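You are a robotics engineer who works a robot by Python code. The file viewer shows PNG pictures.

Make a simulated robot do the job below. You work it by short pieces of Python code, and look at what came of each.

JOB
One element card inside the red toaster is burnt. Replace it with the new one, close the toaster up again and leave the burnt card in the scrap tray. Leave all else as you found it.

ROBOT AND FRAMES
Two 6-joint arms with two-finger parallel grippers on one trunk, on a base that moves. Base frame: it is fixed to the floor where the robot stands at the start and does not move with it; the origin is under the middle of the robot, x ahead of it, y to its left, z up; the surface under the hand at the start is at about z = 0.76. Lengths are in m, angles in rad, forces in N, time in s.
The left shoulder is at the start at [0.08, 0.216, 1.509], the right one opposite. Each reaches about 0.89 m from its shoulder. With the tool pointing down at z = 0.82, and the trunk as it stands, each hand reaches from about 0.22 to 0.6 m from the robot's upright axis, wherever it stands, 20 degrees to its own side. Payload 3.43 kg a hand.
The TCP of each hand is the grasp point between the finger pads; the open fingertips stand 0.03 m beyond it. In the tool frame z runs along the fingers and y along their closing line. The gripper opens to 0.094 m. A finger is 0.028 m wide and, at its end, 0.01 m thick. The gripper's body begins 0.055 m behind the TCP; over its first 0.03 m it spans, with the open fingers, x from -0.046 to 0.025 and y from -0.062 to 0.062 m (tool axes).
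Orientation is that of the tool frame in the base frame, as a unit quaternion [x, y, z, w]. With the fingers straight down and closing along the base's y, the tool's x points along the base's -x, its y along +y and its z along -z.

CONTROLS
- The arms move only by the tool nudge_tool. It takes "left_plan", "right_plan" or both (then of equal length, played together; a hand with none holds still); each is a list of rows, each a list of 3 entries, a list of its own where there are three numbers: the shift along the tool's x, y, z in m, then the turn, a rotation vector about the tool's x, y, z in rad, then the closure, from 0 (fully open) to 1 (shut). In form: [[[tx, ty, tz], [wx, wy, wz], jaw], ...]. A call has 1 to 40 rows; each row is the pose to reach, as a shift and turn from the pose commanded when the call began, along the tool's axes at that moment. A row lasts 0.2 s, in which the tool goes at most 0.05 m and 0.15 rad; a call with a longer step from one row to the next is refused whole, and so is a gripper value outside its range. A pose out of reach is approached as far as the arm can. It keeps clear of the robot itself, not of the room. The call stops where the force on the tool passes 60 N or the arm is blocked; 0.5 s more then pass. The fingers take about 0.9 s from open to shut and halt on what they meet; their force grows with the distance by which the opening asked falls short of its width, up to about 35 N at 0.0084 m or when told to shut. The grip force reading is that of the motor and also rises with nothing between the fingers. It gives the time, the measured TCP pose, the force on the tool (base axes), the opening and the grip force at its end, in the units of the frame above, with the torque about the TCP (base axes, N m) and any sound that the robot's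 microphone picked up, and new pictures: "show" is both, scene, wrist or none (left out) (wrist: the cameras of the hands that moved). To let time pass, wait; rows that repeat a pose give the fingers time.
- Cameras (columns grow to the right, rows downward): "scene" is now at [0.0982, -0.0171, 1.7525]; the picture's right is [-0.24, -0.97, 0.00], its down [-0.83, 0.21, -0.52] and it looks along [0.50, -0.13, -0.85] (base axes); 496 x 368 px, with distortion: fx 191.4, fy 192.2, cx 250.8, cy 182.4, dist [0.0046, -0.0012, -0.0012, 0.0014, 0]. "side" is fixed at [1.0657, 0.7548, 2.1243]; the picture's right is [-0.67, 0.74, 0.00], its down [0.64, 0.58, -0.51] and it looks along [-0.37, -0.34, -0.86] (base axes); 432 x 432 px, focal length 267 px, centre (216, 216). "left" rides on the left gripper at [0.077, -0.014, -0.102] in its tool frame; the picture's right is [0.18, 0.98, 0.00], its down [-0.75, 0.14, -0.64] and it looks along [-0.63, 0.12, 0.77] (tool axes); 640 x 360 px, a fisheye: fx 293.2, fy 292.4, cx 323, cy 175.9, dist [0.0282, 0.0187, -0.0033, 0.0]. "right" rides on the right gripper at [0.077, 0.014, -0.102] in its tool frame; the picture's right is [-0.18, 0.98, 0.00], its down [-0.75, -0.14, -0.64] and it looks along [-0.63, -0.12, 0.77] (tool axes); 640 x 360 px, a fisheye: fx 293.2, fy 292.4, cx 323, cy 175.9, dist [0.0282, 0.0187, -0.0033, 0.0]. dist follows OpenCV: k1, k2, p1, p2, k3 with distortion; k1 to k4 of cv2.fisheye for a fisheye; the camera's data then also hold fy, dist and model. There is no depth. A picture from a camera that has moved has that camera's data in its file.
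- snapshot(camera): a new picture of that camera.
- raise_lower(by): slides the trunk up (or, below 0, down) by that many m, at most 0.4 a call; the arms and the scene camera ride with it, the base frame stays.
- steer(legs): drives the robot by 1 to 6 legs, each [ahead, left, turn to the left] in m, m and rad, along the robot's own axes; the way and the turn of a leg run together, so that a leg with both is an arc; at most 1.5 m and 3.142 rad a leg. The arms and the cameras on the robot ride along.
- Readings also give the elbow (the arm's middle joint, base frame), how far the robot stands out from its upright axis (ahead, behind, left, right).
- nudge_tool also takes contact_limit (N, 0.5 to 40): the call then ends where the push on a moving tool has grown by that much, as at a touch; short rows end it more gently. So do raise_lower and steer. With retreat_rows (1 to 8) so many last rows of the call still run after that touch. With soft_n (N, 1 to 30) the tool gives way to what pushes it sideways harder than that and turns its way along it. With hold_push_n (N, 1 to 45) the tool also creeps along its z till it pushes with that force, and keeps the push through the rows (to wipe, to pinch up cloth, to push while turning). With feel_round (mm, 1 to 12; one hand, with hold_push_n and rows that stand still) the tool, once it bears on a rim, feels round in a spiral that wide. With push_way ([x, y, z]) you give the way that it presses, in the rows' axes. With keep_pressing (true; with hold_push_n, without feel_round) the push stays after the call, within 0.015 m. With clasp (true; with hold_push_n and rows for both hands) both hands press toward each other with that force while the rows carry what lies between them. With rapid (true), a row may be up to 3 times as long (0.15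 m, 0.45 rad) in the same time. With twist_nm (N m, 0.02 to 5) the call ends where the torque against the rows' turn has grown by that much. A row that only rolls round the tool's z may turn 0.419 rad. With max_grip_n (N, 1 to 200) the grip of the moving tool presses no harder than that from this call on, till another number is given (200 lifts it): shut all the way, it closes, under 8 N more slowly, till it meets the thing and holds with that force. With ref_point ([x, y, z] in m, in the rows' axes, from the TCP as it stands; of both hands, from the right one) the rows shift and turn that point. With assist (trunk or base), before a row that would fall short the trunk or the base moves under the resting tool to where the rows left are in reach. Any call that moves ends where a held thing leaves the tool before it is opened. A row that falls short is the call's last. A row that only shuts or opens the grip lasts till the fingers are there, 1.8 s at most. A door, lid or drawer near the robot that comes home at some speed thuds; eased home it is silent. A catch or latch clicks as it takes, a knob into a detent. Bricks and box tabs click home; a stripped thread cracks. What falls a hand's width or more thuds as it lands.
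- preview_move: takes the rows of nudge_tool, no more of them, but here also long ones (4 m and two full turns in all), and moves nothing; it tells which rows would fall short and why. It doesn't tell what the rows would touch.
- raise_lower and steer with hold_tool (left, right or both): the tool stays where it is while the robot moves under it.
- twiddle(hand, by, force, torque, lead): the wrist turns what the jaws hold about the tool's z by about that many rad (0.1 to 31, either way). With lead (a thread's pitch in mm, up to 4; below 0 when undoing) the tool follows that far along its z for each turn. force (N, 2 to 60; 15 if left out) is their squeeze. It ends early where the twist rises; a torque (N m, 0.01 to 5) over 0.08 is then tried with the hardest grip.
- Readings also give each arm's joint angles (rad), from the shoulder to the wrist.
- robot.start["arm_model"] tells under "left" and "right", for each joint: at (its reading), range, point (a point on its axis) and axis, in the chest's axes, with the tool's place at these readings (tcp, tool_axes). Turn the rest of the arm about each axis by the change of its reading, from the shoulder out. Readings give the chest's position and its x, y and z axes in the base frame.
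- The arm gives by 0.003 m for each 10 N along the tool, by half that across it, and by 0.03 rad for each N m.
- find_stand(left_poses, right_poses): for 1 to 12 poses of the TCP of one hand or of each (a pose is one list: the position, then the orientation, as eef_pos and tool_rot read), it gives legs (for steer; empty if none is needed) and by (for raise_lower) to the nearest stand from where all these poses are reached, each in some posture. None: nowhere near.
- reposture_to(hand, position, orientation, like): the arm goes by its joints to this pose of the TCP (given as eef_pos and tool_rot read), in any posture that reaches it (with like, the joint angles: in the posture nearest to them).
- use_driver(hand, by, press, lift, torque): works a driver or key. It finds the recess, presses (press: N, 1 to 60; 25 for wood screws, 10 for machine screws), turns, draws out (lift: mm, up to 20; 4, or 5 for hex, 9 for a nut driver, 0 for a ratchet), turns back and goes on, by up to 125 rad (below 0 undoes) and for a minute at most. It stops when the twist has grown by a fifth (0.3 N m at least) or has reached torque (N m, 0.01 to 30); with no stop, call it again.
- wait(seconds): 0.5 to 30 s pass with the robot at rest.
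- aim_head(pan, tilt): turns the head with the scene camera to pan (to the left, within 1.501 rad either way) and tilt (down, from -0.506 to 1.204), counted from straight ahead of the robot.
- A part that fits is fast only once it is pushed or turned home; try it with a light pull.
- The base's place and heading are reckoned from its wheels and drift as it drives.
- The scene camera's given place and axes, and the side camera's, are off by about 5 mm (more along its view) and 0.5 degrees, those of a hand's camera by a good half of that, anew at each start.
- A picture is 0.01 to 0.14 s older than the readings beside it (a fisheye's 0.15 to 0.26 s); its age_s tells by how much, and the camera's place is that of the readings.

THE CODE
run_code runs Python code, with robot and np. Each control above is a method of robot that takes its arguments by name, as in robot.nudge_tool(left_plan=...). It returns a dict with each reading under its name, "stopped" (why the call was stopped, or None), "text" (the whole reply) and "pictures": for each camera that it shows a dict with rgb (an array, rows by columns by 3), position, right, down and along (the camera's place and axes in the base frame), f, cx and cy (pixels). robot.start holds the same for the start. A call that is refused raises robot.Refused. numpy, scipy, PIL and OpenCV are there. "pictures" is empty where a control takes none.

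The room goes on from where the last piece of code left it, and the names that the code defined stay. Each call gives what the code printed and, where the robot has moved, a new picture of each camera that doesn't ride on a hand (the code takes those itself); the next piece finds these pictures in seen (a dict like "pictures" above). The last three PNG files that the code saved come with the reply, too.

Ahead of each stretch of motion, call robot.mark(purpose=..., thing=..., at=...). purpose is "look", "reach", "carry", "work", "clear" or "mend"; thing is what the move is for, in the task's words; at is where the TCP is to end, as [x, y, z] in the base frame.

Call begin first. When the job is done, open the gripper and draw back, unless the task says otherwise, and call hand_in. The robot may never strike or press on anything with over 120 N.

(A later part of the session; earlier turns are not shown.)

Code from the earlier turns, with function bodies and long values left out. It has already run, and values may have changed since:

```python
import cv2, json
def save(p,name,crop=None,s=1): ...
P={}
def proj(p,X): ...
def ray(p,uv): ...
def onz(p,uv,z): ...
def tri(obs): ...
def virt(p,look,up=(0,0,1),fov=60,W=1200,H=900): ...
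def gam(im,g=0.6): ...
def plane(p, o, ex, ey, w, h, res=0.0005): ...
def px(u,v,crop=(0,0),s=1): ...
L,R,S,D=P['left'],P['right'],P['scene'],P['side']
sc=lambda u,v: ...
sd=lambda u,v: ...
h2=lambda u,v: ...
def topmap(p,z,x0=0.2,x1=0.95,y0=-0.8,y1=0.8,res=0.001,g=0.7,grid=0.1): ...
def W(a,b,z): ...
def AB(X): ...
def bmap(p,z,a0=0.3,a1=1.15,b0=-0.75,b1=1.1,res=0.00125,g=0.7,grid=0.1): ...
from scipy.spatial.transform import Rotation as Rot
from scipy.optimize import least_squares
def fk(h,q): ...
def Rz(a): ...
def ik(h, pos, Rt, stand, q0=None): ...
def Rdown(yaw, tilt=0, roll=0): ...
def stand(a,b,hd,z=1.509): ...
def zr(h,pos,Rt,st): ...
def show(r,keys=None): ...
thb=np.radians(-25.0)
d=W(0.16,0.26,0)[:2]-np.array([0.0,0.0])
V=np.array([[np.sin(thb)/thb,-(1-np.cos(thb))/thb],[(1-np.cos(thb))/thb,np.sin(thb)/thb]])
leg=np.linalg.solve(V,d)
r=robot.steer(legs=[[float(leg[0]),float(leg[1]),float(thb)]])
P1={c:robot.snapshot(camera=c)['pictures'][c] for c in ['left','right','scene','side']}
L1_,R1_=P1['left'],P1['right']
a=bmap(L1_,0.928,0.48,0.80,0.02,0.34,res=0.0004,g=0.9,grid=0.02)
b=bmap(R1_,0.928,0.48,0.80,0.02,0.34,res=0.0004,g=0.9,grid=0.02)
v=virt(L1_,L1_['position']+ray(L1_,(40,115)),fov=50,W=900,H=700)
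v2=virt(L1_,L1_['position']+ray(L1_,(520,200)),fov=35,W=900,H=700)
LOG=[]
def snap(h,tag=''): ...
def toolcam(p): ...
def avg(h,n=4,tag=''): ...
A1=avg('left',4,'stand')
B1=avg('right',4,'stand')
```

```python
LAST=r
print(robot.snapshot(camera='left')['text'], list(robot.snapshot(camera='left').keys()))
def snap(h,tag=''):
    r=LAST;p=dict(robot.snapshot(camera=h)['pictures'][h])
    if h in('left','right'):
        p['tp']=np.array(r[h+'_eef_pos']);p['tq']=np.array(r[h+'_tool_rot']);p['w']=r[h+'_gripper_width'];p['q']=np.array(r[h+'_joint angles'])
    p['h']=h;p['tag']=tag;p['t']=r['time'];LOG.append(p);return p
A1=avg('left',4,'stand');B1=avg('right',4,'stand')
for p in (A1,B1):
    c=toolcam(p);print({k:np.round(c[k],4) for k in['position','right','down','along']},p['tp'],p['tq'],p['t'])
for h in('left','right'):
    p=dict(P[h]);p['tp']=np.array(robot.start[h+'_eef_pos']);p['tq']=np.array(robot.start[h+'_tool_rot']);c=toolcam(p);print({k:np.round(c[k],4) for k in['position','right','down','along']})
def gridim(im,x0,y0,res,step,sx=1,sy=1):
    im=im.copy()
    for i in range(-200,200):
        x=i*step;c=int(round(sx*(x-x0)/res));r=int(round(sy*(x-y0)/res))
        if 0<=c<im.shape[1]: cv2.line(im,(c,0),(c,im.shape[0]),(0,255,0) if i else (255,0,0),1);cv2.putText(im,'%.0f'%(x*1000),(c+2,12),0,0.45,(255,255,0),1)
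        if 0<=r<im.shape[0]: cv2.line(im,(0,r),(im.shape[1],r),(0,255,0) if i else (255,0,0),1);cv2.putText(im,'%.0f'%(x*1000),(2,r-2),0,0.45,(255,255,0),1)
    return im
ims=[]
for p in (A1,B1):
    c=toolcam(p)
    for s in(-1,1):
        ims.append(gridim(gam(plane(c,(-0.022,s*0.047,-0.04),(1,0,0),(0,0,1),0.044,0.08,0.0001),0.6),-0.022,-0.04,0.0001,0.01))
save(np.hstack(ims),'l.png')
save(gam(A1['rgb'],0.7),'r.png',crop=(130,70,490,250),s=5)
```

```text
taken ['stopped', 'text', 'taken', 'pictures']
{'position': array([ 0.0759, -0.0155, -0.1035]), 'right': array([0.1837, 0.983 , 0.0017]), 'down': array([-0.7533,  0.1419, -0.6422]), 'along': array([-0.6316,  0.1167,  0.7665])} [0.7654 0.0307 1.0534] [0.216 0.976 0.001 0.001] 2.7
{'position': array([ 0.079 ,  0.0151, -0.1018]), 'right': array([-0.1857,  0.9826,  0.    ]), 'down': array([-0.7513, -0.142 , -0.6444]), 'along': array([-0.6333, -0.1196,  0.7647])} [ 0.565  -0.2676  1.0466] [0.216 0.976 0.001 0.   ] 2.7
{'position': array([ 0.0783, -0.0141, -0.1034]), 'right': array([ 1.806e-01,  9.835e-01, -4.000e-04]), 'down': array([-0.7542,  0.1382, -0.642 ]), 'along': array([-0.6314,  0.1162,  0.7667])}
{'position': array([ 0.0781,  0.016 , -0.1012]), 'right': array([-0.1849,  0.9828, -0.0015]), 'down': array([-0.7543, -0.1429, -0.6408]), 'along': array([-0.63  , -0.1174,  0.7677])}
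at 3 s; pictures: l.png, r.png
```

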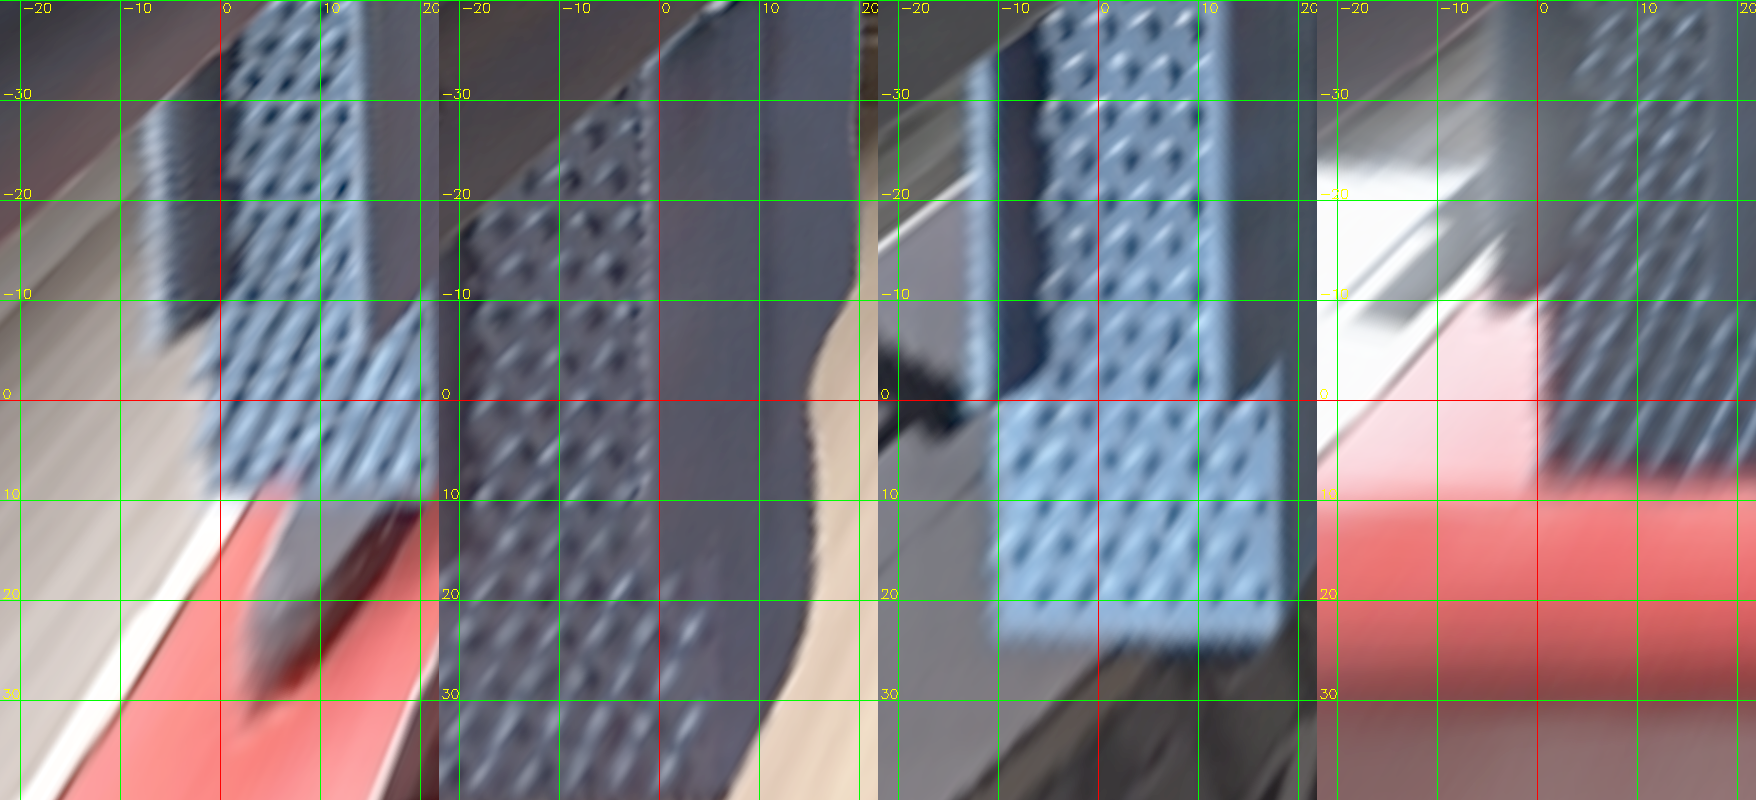

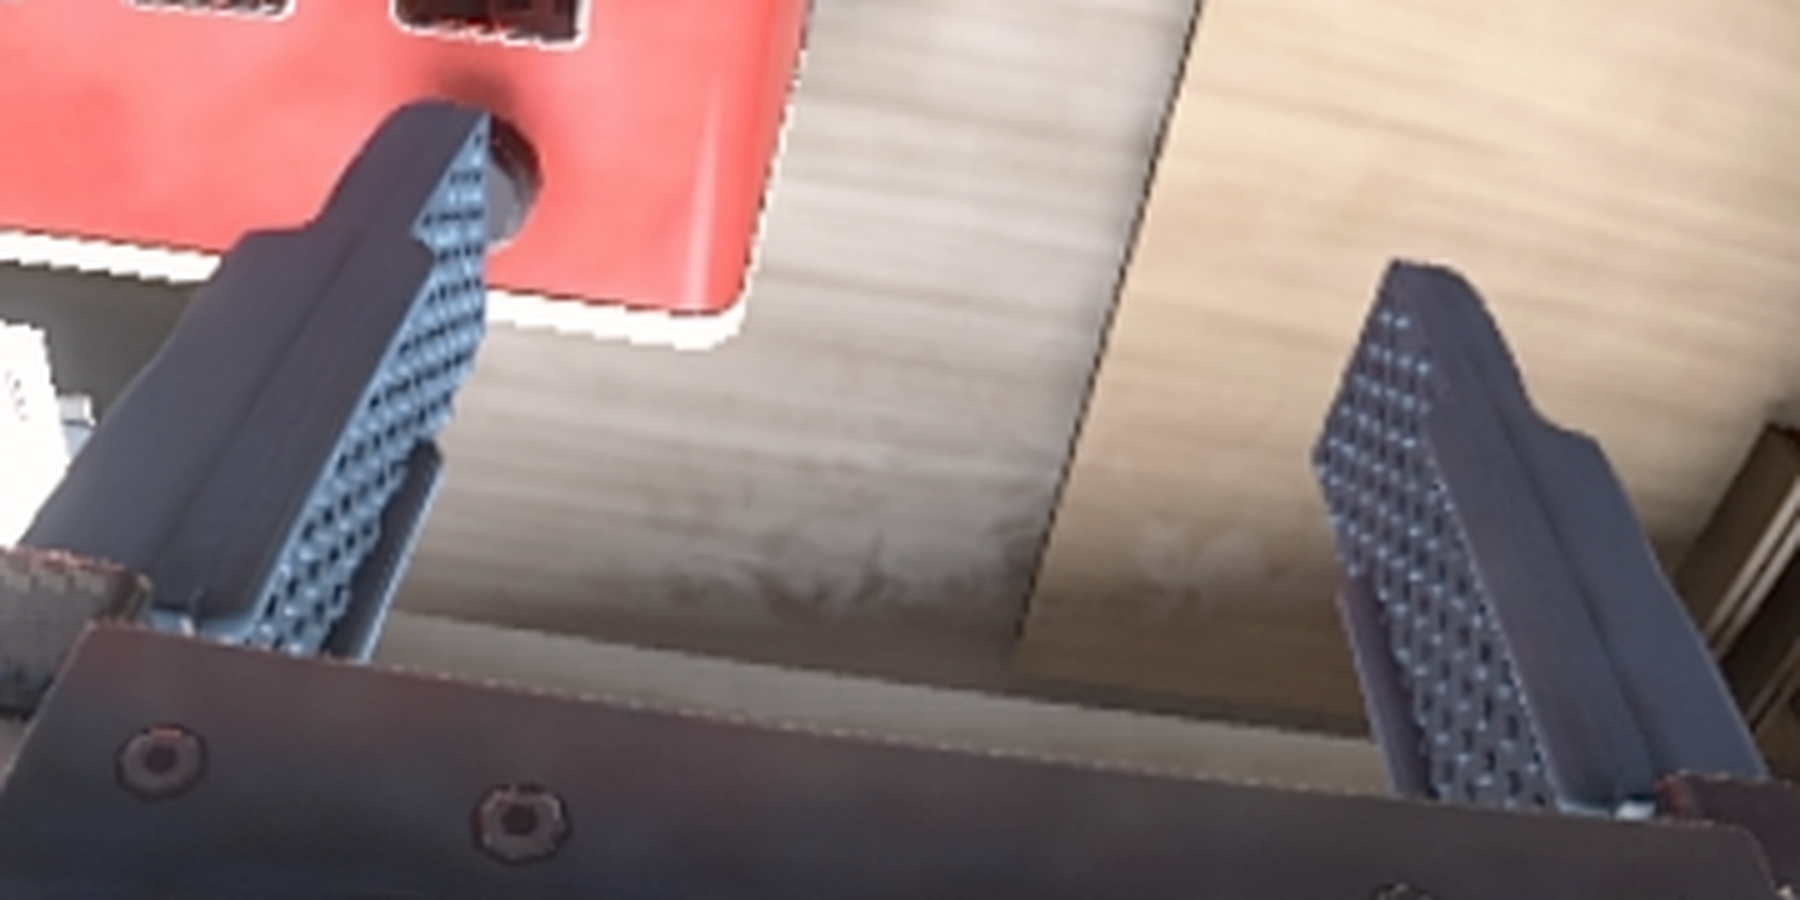

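```python
print(np.linalg.norm(P['left']['position']-P['right']['position']),np.linalg.norm(A1['position']-B1['position']))
def Rc(p): return np.array([p['right'],p['down'],p['along']]).T
print(Rot.from_matrix(Rc(P['left']).T@Rc(P['right'])).as_rotvec(),Rot.from_matrix(Rc(A1).T@Rc(B1)).as_rotvec())
print(Rc(P['left']).T@(P['right']['position']-P['left']['position']),Rc(A1).T@(B1['position']-A1['position']))
def zoom(p,c,half=(25,25),s=14,g=0.7,marks=(),step=5):
    rgb=p['rgb'] if isinstance(p,dict) else p
    x0=int(round(c[0]))-half[0];y0=int(round(c[1]))-half[1]
    W_=2*half[0]*s;H_=2*half[1]*s
    u,v=np.meshgrid(x0+np.arange(W_)/s,y0+np.arange(H_)/s)
    im=gam(cv2.remap(rgb,u.astype(np.float32),v.astype(np.float32),cv2.INTER_CUBIC),g).copy()
    for x in range(x0,x0+2*half[0]):
        if x%step==0:
            cv2.line(im,((x-x0)*s,0),((x-x0)*s,8),(0,255,0),1);cv2.putText(im,str(x),((x-x0)*s-12,22),0,0.4,(255,255,0),1)
            for y in range(y0,y0+2*half[1]):
                if y%step==0: cv2.circle(im,((x-x0)*s,(y-y0)*s),1,(0,255,0),-1)
    for y in range(y0,y0+2*half[1]):
        if y%step==0: cv2.putText(im,str(y),(1,(y-y0)*s+4),0,0.4,(255,255,0),1)
    for m in marks: cv2.drawMarker(im,(int(round((m[0]-x0)*s)),int(round((m[1]-y0)*s))),(255,0,255),cv2.MARKER_CROSS,9,1)
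    return im
L0=P['left'];R0=P['right']
save(np.hstack([zoom(A1,(220,118),(22,32),12),zoom(L0,(220,118),(22,32),12),zoom(A1,(408,146),(22,32),12)]),'l.png')
save(np.hstack([zoom(B1,(228,150),(22,32),12),zoom(R0,(228,150),(22,32),12),zoom(B1,(430,118),(22,32),12)]),'r.png')
```

```text
0.3286758889848782 0.32973889670465023
[-0.00083899 -0.23899391  0.28443947] [-0.00056465 -0.23806392  0.28522282]
[-0.30755816 -0.0944032  -0.0671928 ] [-0.30805701 -0.09497861 -0.06933656]
at 3 s; pictures: l.png, r.png
```

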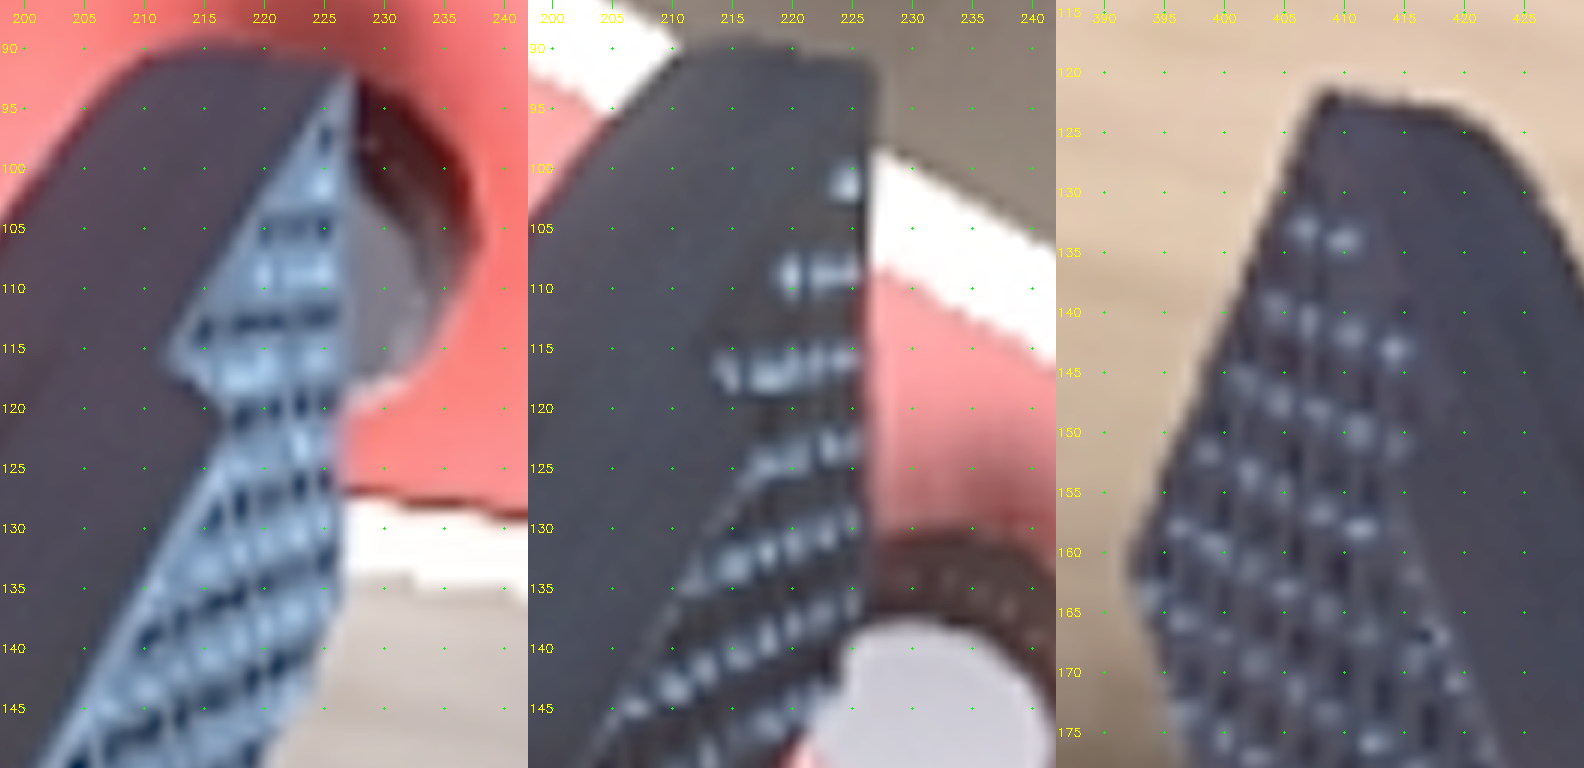

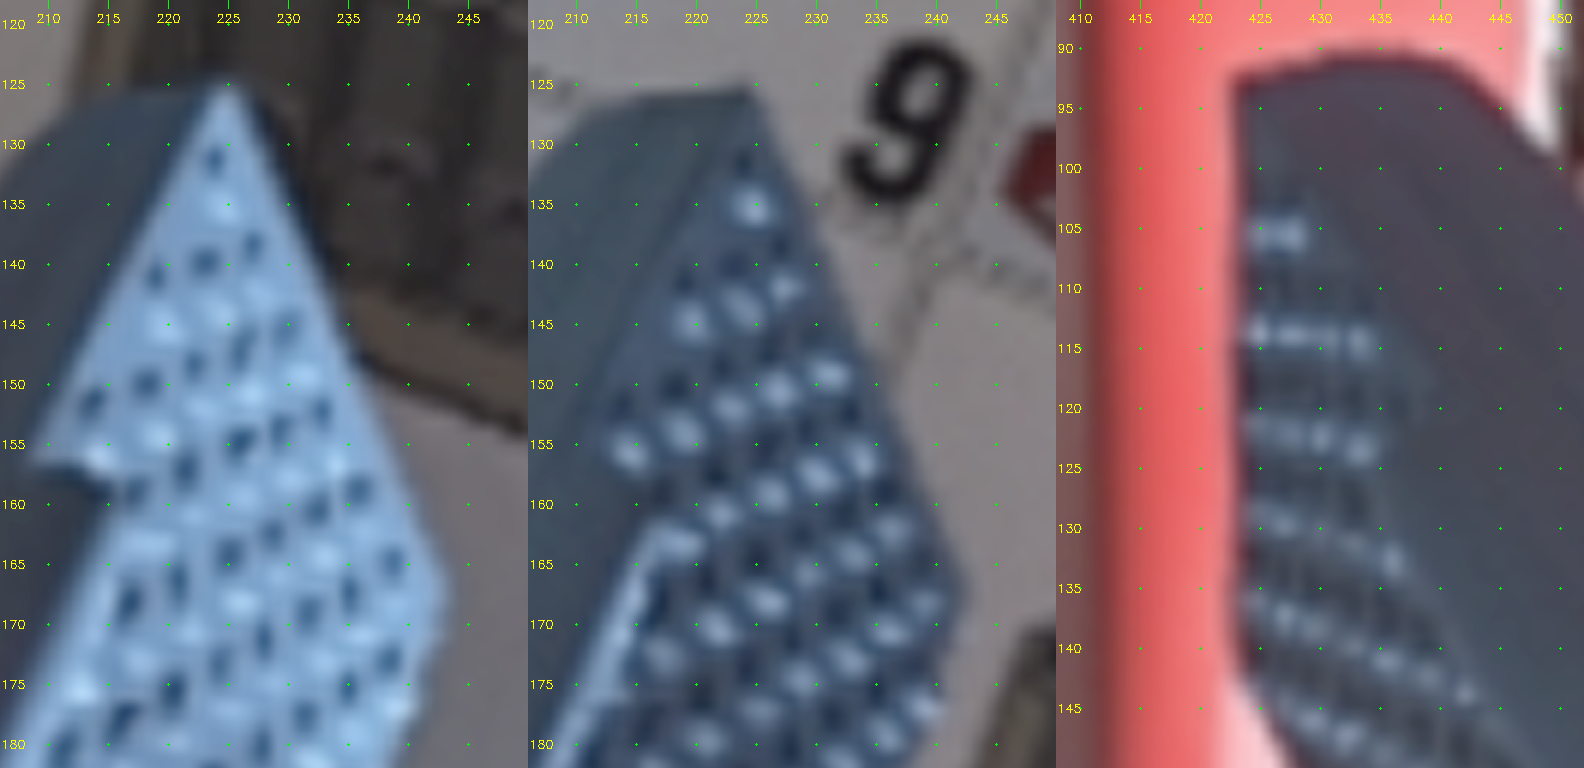

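```python
TIP={'left':[(227.2,91.2),(226.3,137),(408,121.3),(391.7,162)],'right':[(225,124.5),(243,167),(422.7,92),(422.7,142)]}
NOM={'left':(np.array([0.077,-0.0143,-0.1025]),None),'right':(np.array([0.0775,0.0148,-0.1020]),None)}
def orth(M): U,_,Vt=np.linalg.svd(M);return U@Vt
NOMR={'left':orth(np.array([[0.183,0.983,0.0],[-0.7537,0.140,-0.642],[-0.6315,0.1175,0.7666]]).T),'right':orth(np.array([[-0.184,0.983,0.0],[-0.7533,-0.141,-0.6424],[-0.6315,-0.118,0.7665]]).T)}
INTR={k:A1[k] for k in['f','fy','cx','cy','dist','model']}
def mk(pos,Rm): return dict(INTR,position=pos,right=Rm[:,0],down=Rm[:,1],along=Rm[:,2])
def tips(hw=0.014,w=0.047,z=0.03): return np.array([[hw,-w,z],[-hw,-w,z],[hw,w,z],[-hw,w,z]])
for h in TIP:
    def f(x): return np.r_[(proj(mk(NOM[h][0]+x[:3],Rot.from_rotvec(x[3:6]).as_matrix()@NOMR[h]),tips(x[6]))-np.array(TIP[h])).ravel()/0.5,x[3:6]/0.005,(x[6]-0.014)/0.001]
    s=least_squares(f,np.r_[np.zeros(6),0.014]);print(h,np.round(s.x*1000,2),np.round(s.fun,1),'cam axes',np.round(NOMR[h].T@s.x[:3]*1000,1))
```

```text
left [ 0.4   3.92  0.24  0.48  0.36 -2.51 13.79] [-0.6  0.1  0.6 -0.   0.  -0.2 -0.   0.   0.1  0.1 -0.5 -0.2] cam axes [3.9 0.1 0.4]
right [-5.81 -2.51 12.32  3.33  0.46 -3.09 13.6 ] [-0.3 -0.5  0.4  1.   0.3  0.5 -0.4 -1.   0.7  0.1 -0.6 -0.4] cam axes [-1.4 -3.2 13.4]
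at 3 s; pictures: none, as the robot has not moved
```

```python
MNT={}
for h in TIP:
    def f(x): return np.r_[(proj(mk(NOM[h][0]+x[:3],Rot.from_rotvec(x[3:6]).as_matrix()@NOMR[h]),tips(x[6]))-np.array(TIP[h])).ravel()/0.5,x[3:6]/0.004,(x[6]-0.014)/0.001]
    s=least_squares(f,np.r_[np.zeros(6),0.014]);MNT[h]=(NOM[h][0]+s.x[:3],Rot.from_rotvec(s.x[3:6]).as_matrix()@NOMR[h])
def camtool(p):
    h=p['h'];Rt=Rc(p)@NOMR[h].T;Rt=orth(Rt);return p['position']-Rt@NOM[h][0],Rt
def cor(p,pose=None):
    h=p['h']
    if pose is None: pose=p.get('pose')
    if pose is None:
        t,Rt=camtool(p)
        t=0.5*(t+p['tp']);Rt=orth(Rt+Rot.from_quat(p['tq']).as_matrix())
    else: t,Rt=pose
    c=mk(t+Rt@MNT[h][0],Rt@MNT[h][1]);c['rgb']=p['rgb'];c['T']=(t,Rt);return c
def tcam(p): return cor(p,(np.zeros(3),np.eye(3)))
a=bmap(cor(A1),0.928,0.60,0.78,0.04,0.34,res=0.0002,g=0.9,grid=0.02);b=bmap(cor(B1),0.928,0.60,0.78,0.04,0.34,res=0.0002,g=0.9,grid=0.02)
save(a,'l.png');save(b,'r.png')
save(bmap(cor(A1),0.763,0.6,1.05,0.3,1.0,res=0.0005,g=0.7,grid=0.05),'s.png')
```

```text
at 3 s; pictures: l.png, r.png, s.png
```

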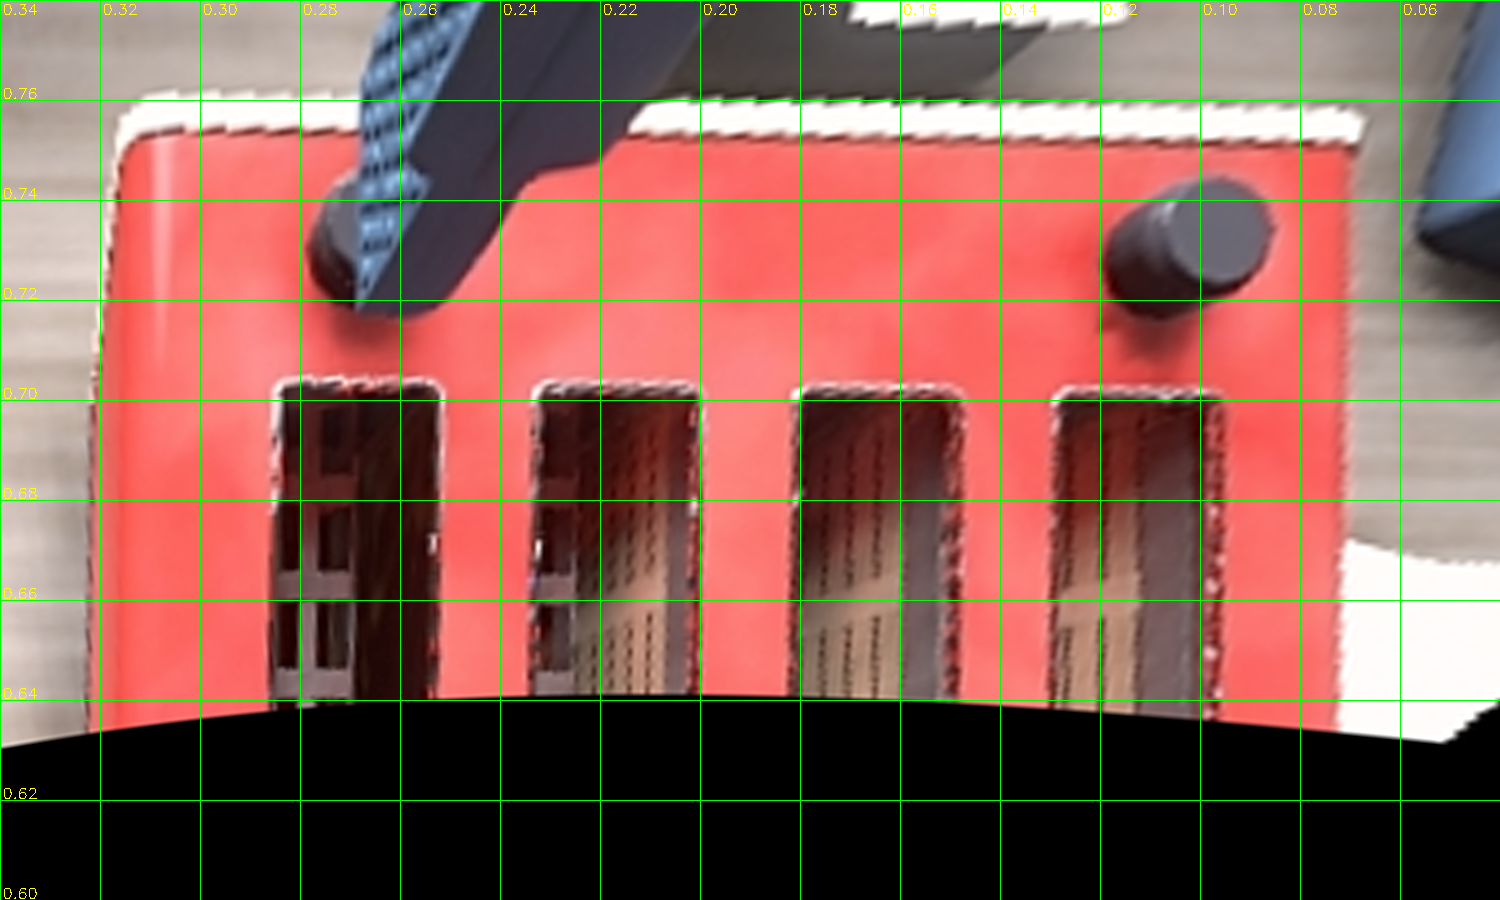

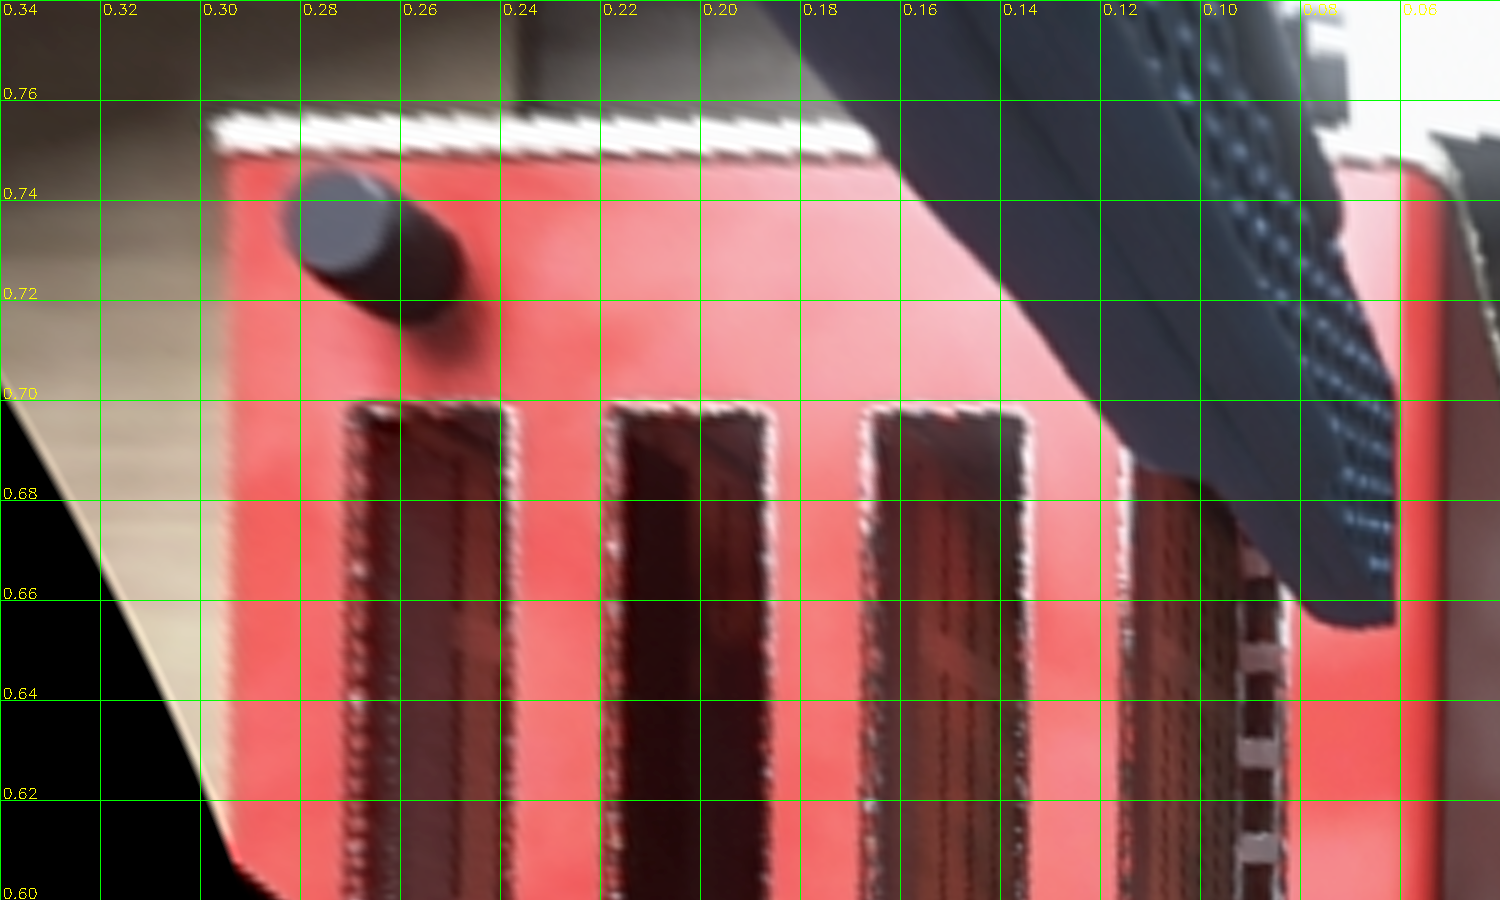

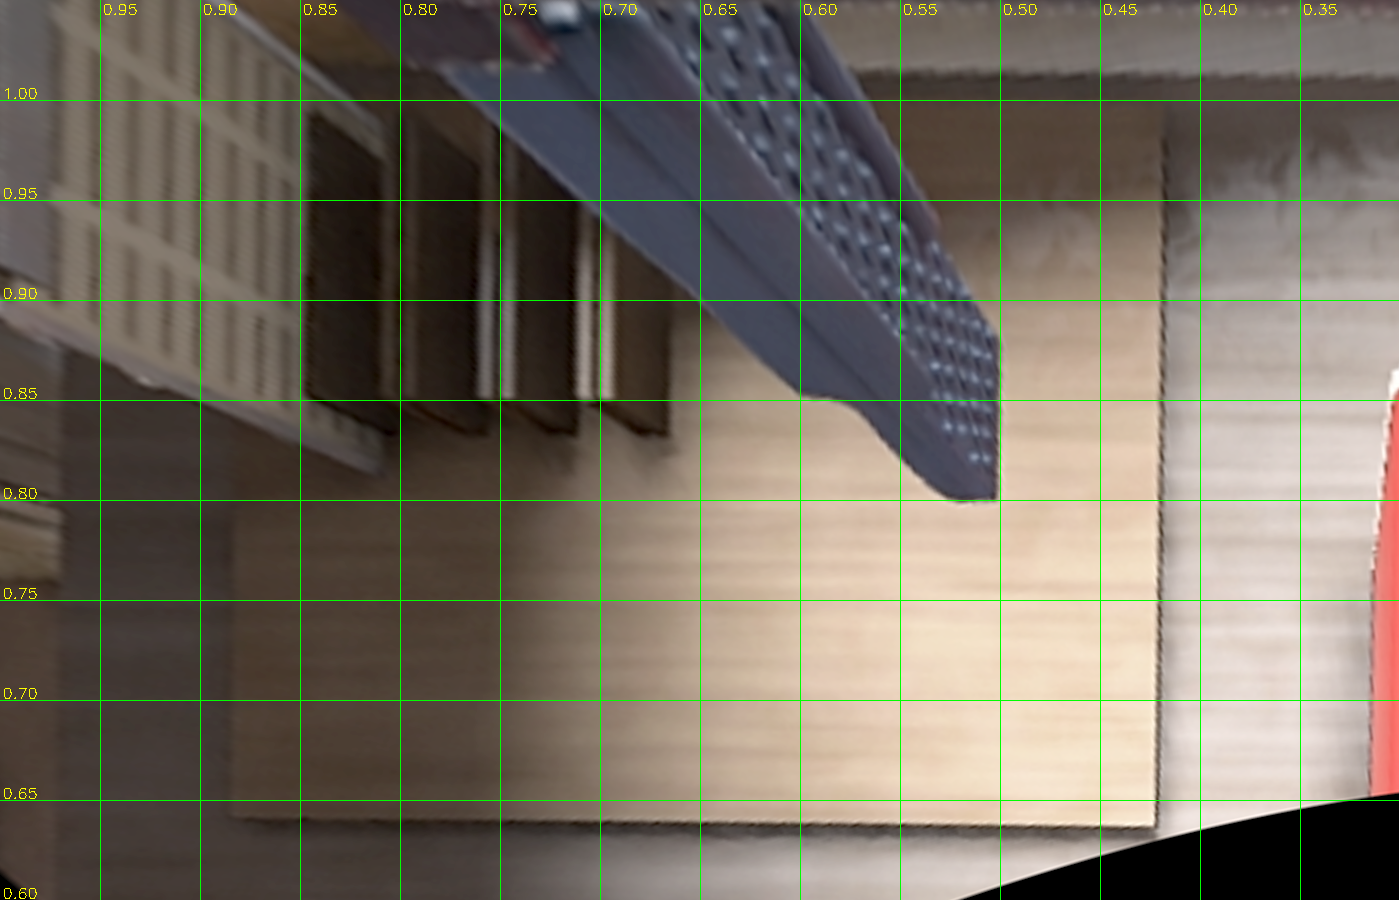

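```python
Xs={'FLtop':(onz(cor(B1),proj(cor(B1),W(0.7365,0.273,0.928))[0],0.933)),'FRtop':onz(cor(A1),proj(cor(A1),W(0.734,0.096,0.928))[0],0.933)}
th0=np.radians(-25.0);EA=np.array([np.cos(th0),np.sin(th0),0]);EB=np.array([-np.sin(th0),np.cos(th0),0])
for k in Xs: print(k,AB(Xs[k]))
from scipy.spatial.transform import Slerp
def RD(yaw=0,tilt=0,roll=0): return Rdown(th0+np.radians(yaw),np.radians(tilt),np.radians(roll))
def jw(w): return float(np.clip(1-w/0.094,0,1))
def meas(h,r=None):
    r=r or LAST;return np.array(r[h+'_eef_pos']),Rot.from_quat(r[h+'_tool_rot']).as_matrix()
CMD={'left':[*cor(A1)['T'],0.0],'right':[*cor(B1)['T'],0.0]}
def dense(start,wps,rad):
    pts=[start[0]]+[np.array(w[0],float) for w in wps];Rs=[start[1]]+[w[1] for w in wps];js=[start[2]]+[w[2] for w in wps]
    n=len(pts);N=200
    seg=[np.linalg.norm(pts[i+1]-pts[i]) for i in range(n-1)]
    out=[];
    def lin(u):
        i=min(int(u),n-2);f=u-i
        dR=Rot.from_matrix(Rs[i].T@Rs[i+1]).as_rotvec()
        return pts[i]*(1-f)+pts[i+1]*f,Rs[i]@Rot.from_rotvec(dR*f).as_matrix(),js[i]*(1-f)+js[i+1]*f
    for u in np.linspace(0,n-1,N*(n-1)+1):
        p,Rr,j=lin(u);k=int(round(u))
        if 0<k<n-1 and min(seg[k-1],seg[k])>1e-6:
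            rr=min(rad,0.5*seg[k-1],0.5*seg[k]);s=(u-k)*(seg[k-1] if u<k else seg[k])
            if rr>0 and abs(s)<rr:
                t=(s+rr)/(2*rr);A=pts[k]+(pts[k-1]-pts[k])/seg[k-1]*rr;B=pts[k]+(pts[k+1]-pts[k])/seg[k]*rr
                p=(1-t)**2*A+2*t*(1-t)*pts[k]+t*t*B
        out.append((p,Rr,j))
    return out
def cost(ds,step,rstep):
    Ps=np.array([d[0] for d in ds]);Rs=Rot.from_matrix(np.array([d[1] for d in ds]))
    dp=np.linalg.norm(np.diff(Ps,axis=0),axis=1)/step;dr=(Rs[:-1].inv()*Rs[1:]).magnitude()/rstep;dj=np.abs(np.diff([d[2] for d in ds]))/0.3
    return np.r_[0,np.cumsum(np.maximum(np.maximum(dp,dr),dj)+1e-9)]
def plan(wp,step=0.04,rstep=0.12,rad=0.03,ease=True,hold=0):
    ds={h:dense(CMD[h],wp[h],rad) for h in wp};cs={h:cost(ds[h],step,rstep) for h in wp}
    T=max(c[-1] for c in cs.values())
    n=max(1,int(np.ceil(T+(1.5 if ease else 0)-1e-6)))
    v=np.ones(n)
    if ease and n>=3: v[0]=0.55;v[-1]=0.35;v[-2]=0.75
    s=np.cumsum(v)/v.sum();rows={};poses={}
    for h in wp:
        idx=np.minimum(np.searchsorted(cs[h],s*cs[h][-1]-1e-12),len(ds[h])-1);idx[-1]=len(ds[h])-1
        poses[h]=[ds[h][i] for i in idx]+[ds[h][-1]]*hold
        p0,R0,_=CMD[h]
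        rows[h]=[[(R0.T@(p-p0)).tolist(),Rot.from_matrix(R0.T@Rr).as_rotvec().tolist(),float(np.clip(j,0,1))] for p,Rr,j in poses[h]]
    return rows,poses
def eul(Rm):
    M=Rz(-th0)@Rm@np.diag([-1.,1,-1]);y,p,r_=Rot.from_matrix(M).as_euler('ZYX',degrees=True);return np.round([y,-p,r_],2)
def rep(r,hs):
    print('t',r['time'],'stopped',r['stopped'],'trunk',r['trunk travel left (down, up)'])
    for h in hs:
        p,Rm=meas(h,r);F=np.array(r[h+'_ft_force']);M=np.array(r[h+'_moment'])
        print(h,'ab',np.round(AB(p),4),'ypr',eul(Rm),'err mm',np.round(AB(p-CMD[h][0])*1000,1),'F',np.round(AB(F),1),'M',np.round(AB(M),2),'w',r[h+'_gripper_width'],'g',r[h+'_grasp_force'],'q',r[h+'_joint angles'])
    std=('time','left_','right_','trunk travel','robot x','stands out','chest','head pan')
    for ln in r['text'].split('\n'):
        if not ln.startswith(std): print('  >',ln)
def prev(**wp):
    rows,_=plan(wp);print(len(list(rows.values())[0]),'rows',robot.preview_move(**{h+'_plan':rows[h] for h in rows})['text'])
def go(left=None,right=None,step=0.04,rstep=0.12,rad=0.03,ease=True,hold=0,**kw):
    global LAST
    wp={h:w for h,w in(('left',left),('right',right)) if w}
    rows,poses=plan(wp,step,rstep,rad,ease,hold)
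    r=robot.nudge_tool(**{h+'_plan':rows[h] for h in rows},**kw);LAST=r
    for h in wp: CMD[h]=list(poses[h][-1])
    rep(r,wp)
    return r
def sync(h,jaw=None):
    p,Rm=meas(h);CMD[h]=[p,Rm,CMD[h][2] if jaw is None else jaw]
ST=(0.258,0.1759,-0.4365,1.5087)
print(AB([ST[0],ST[1],0]))
for pos,y,t in [((0.45,-0.12,1.10),25,40),((0.44,-0.12,1.10),30,45),((0.45,-0.10,1.08),30,40)]:
    q,e,pts=ik('right',W(*pos),RD(y,t),ST);c=mk(W(*pos)+RD(y,t)@MNT['right'][0],RD(y,t)@MNT['right'][1])
    print(pos,y,t,np.round(q,2),round(e,4),np.round(AB(pts[3]),2),np.round(proj(c,[W(0.535,0.1,0.93),W(0.535,0.26,0.93),W(0.73,0.1,0.93),W(0.73,0.26,0.93)])).tolist())
prev(left=[(W(0.729,0.272,0.995),RD(),jw(0.045))],right=[(W(0.45,-0.12,1.10),RD(25,40),0)])
save(np.vstack([zoom(B1,(340,200),(80,50),6,step=20),zoom(B1,(340,50),(80,50),6,step=20)]),'r.png')
```

```text
FLtop [0.72877962 0.27540875 0.933     ]
FRtop [0.72994161 0.11011613 0.933     ]
[0.15948886 0.26845505 0.        ]
(0.45, -0.12, 1.1) 25 40 [ 1.19 -0.25  0.    2.28  0.76 -1.95 -1.3 ] 0.0 [0.22 0.1  1.15] [[466.0, 37.0], [539.0, 60.0], [389.0, 103.0], [458.0, 109.0]]
(0.44, -0.12, 1.1) 30 45 [ 1.27 -0.24  0.    2.23  0.87 -2.01 -1.41] 0.0031 [0.22 0.1  1.15] [[445.0, 30.0], [514.0, 54.0], [365.0, 90.0], [432.0, 96.0]]
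(0.45, -0.1, 1.08) 30 40 [ 1.15 -0.29  0.    2.25  0.75 -1.93 -1.39] 0.0 [0.21 0.12 1.15] [[444.0, 54.0], [517.0, 78.0], [362.0, 117.0], [433.0, 123.0]]
9 rows right hand would fall short: row 6, 7, 8, 9 (row 6: the arm would meet the robot's body; short by 0.012 m and 0.052 rad; no clear posture reaches the last pose from here; it does with the base -0.071 m ahead and 0.071 to the left; with assist the robot looks for a place from which the rows are in reach)
at 3 s; pictures: scene, side, r.png
```

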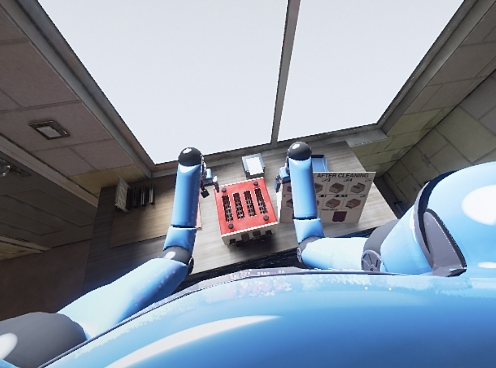

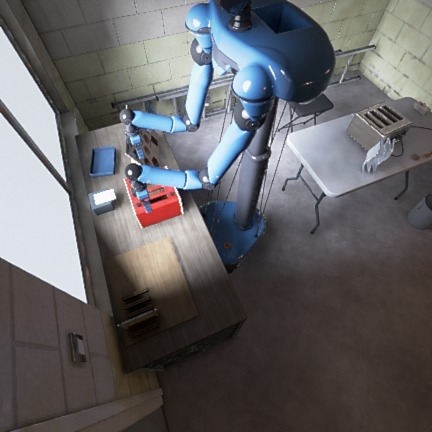

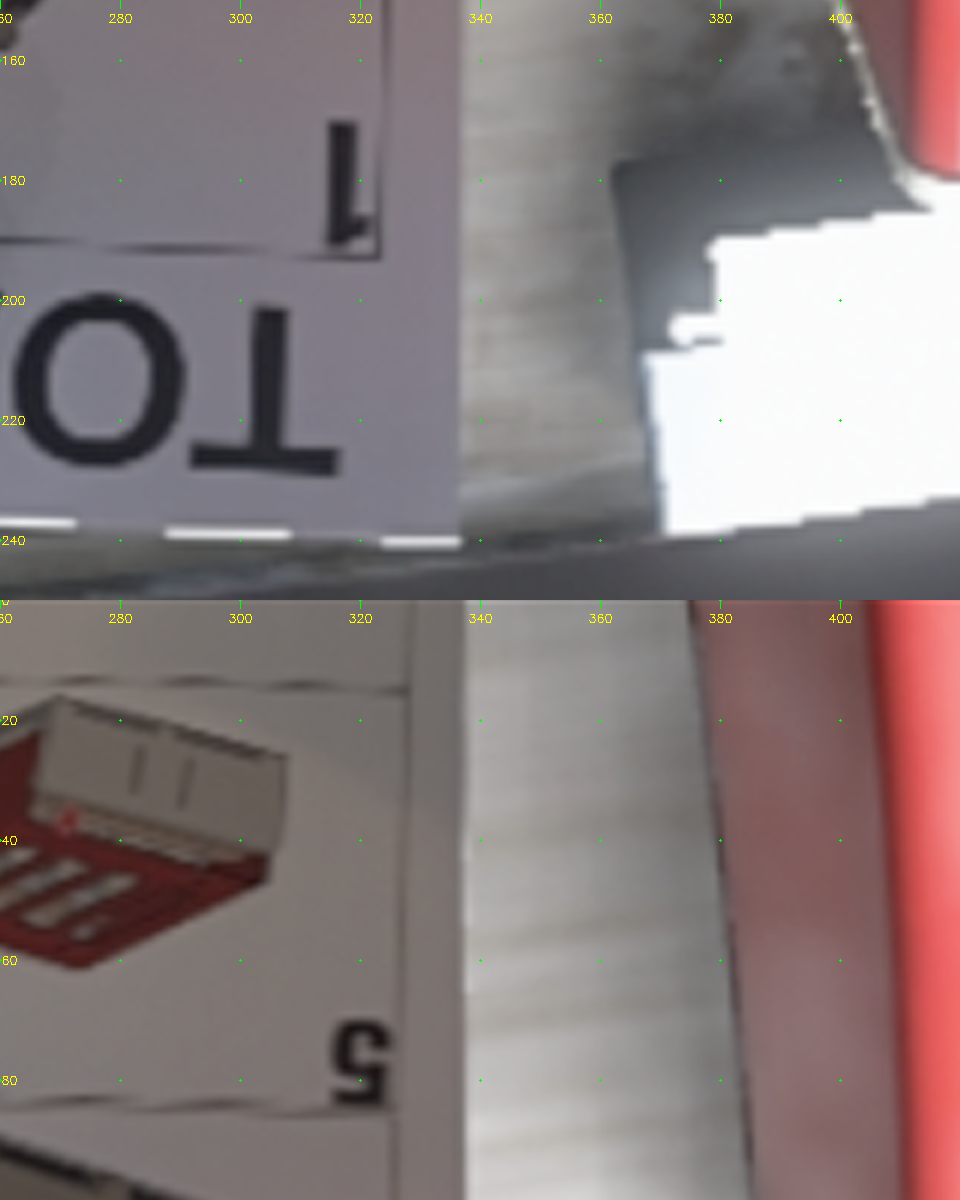

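```python
X,e=tri([(cor(B1),(336.5,241)),(D,sd(279,321))]);print('board TL',AB(X),e)
for pos,y,t in [((0.48,-0.14,1.08),15,30),((0.47,-0.15,1.08),20,35),((0.50,-0.12,1.09),15,30),((0.46,-0.18,1.08),20,35),((0.48,-0.16,1.10),10,35),((0.50,-0.16,1.11),20,35)]:
    q,e,pts=ik('right',W(*pos),RD(y,t),ST);c=mk(W(*pos)+RD(y,t)@MNT['right'][0],RD(y,t)@MNT['right'][1])
    print(pos,y,t,np.round(q,2),round(e,4),np.round(AB(pts[3]),2),np.round(proj(c,[W(0.535,0.1,0.93),W(0.535,0.26,0.93),W(0.73,0.1,0.93),W(0.73,0.26,0.93)])).tolist())
    prev(right=[(W(*pos),RD(y,t),0)])
```

```text
board TL [ 0.70371368 -0.01354937  1.02589698] [[-4.2, 6.9], [0.7, 0.7]]
(0.48, -0.14, 1.08) 15 30 [ 1.   -0.21  0.    2.25  0.51 -1.83 -1.07] 0.0 [0.22 0.09 1.15] [[529.0, 51.0], [604.0, 71.0], [451.0, 135.0], [522.0, 136.0]]
7 rows every row is in reach
(0.47, -0.15, 1.08) 20 35 [ 1.11 -0.19  0.    2.2   0.64 -1.87 -1.22] 0.0 [0.23 0.08 1.15] [[515.0, 54.0], [583.0, 75.0], [433.0, 125.0], [500.0, 128.0]]
8 rows every row is in reach
(0.5, -0.12, 1.09) 15 30 [ 0.89 -0.21  0.    2.28  0.49 -1.81 -0.97] 0.0 [0.21 0.08 1.15] [[523.0, 29.0], [604.0, 54.0], [444.0, 123.0], [520.0, 126.0]]
7 rows every row is in reach
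(0.46, -0.18, 1.08) 20 35 [ 1.19 -0.12  0.    2.14  0.65 -1.91 -1.28] 0.0 [0.24 0.06 1.14] [[526.0, 63.0], [587.0, 81.0], [444.0, 128.0], [507.0, 131.0]]
8 rows every row is in reach
(0.48, -0.16, 1.1) 10 35 [ 1.08 -0.19  0.    2.26  0.6  -1.82 -1.03] 0.0 [0.22 0.08 1.15] [[550.0, 13.0], [626.0, 34.0], [474.0, 99.0], [545.0, 100.0]]
7 rows every row is in reach
(0.5, -0.16, 1.11) 20 35 [ 1.03 -0.09  0.    2.21  0.64 -1.91 -1.1 ] 0.0 [0.24 0.05 1.14] [[527.0, 20.0], [593.0, 48.0], [443.0, 100.0], [510.0, 107.0]]
8 rows every row is in reach
at 3 s; pictures: scene, side
```

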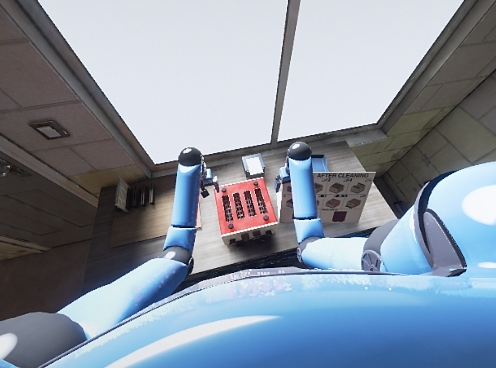

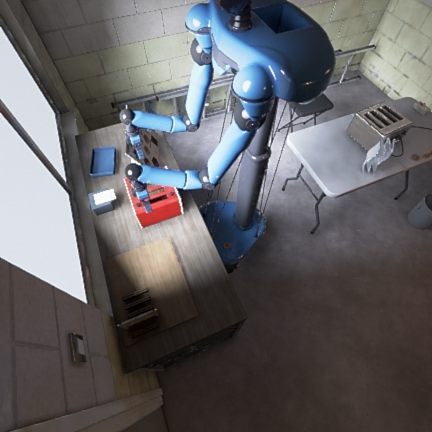

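```python
robot.mark(purpose='reach',thing='far left thumb nut of the toaster cover',at=W(0.729,0.274,0.995).tolist())
go(left=[(W(0.729,0.274,0.995),RD(),jw(0.045))],right=[(W(0.47,-0.15,1.08),RD(20,35),0)])
A2=avg('left',3,'FL hover');B2=avg('right',3,'idle')
save(A2,'l.png',s=2);save(B2,'r.png',s=2)
print(AB(camtool(A2)[0]),eul(camtool(A2)[1]),AB(camtool(B2)[0]),eul(camtool(B2)[1]))
save(bmap(cor(A2),0.919,0.66,0.78,0.08,0.36,res=0.0002,g=0.9,grid=0.02),'s.png')
```

```text
t 4.8 stopped None trunk [-0.84, 0.0]
left ab [0.7292 0.2741 0.9955] ypr [ 0.04 -0.14  0.09] err mm [0.2 0.1 0.5] F [0.  0.  0.9] M [ 0.03  0.03 -0.01] w 0.0446 g 0.0 q [-0.408, 0.517, 0.0, 1.133, 0.002, -1.651, 0.408]
right ab [ 0.4722 -0.1488  1.0796] ypr [20.21 35.17 -0.04] err mm [ 2.2  1.2 -0.4] F [0.4 1.2 0.5] M [-0.02 -0.02 -0.01] w 0.0939 g 0.0 q [1.119, -0.19, 0.0, 2.203, 0.642, -1.873, -1.229]
  > left joints allow a turn about the tool's z of: [3.316, -2.443]
  > right joints allow a turn about the tool's z of: [4.189, -1.745]
[0.73083538 0.27453172 0.99451211] [ 0.13 -0.16  0.09] [ 0.47211232 -0.15002252  1.08054685] [20.12 35.2  -0.15]
at 5 s; pictures: scene, side, l.png, r.png, s.png
```

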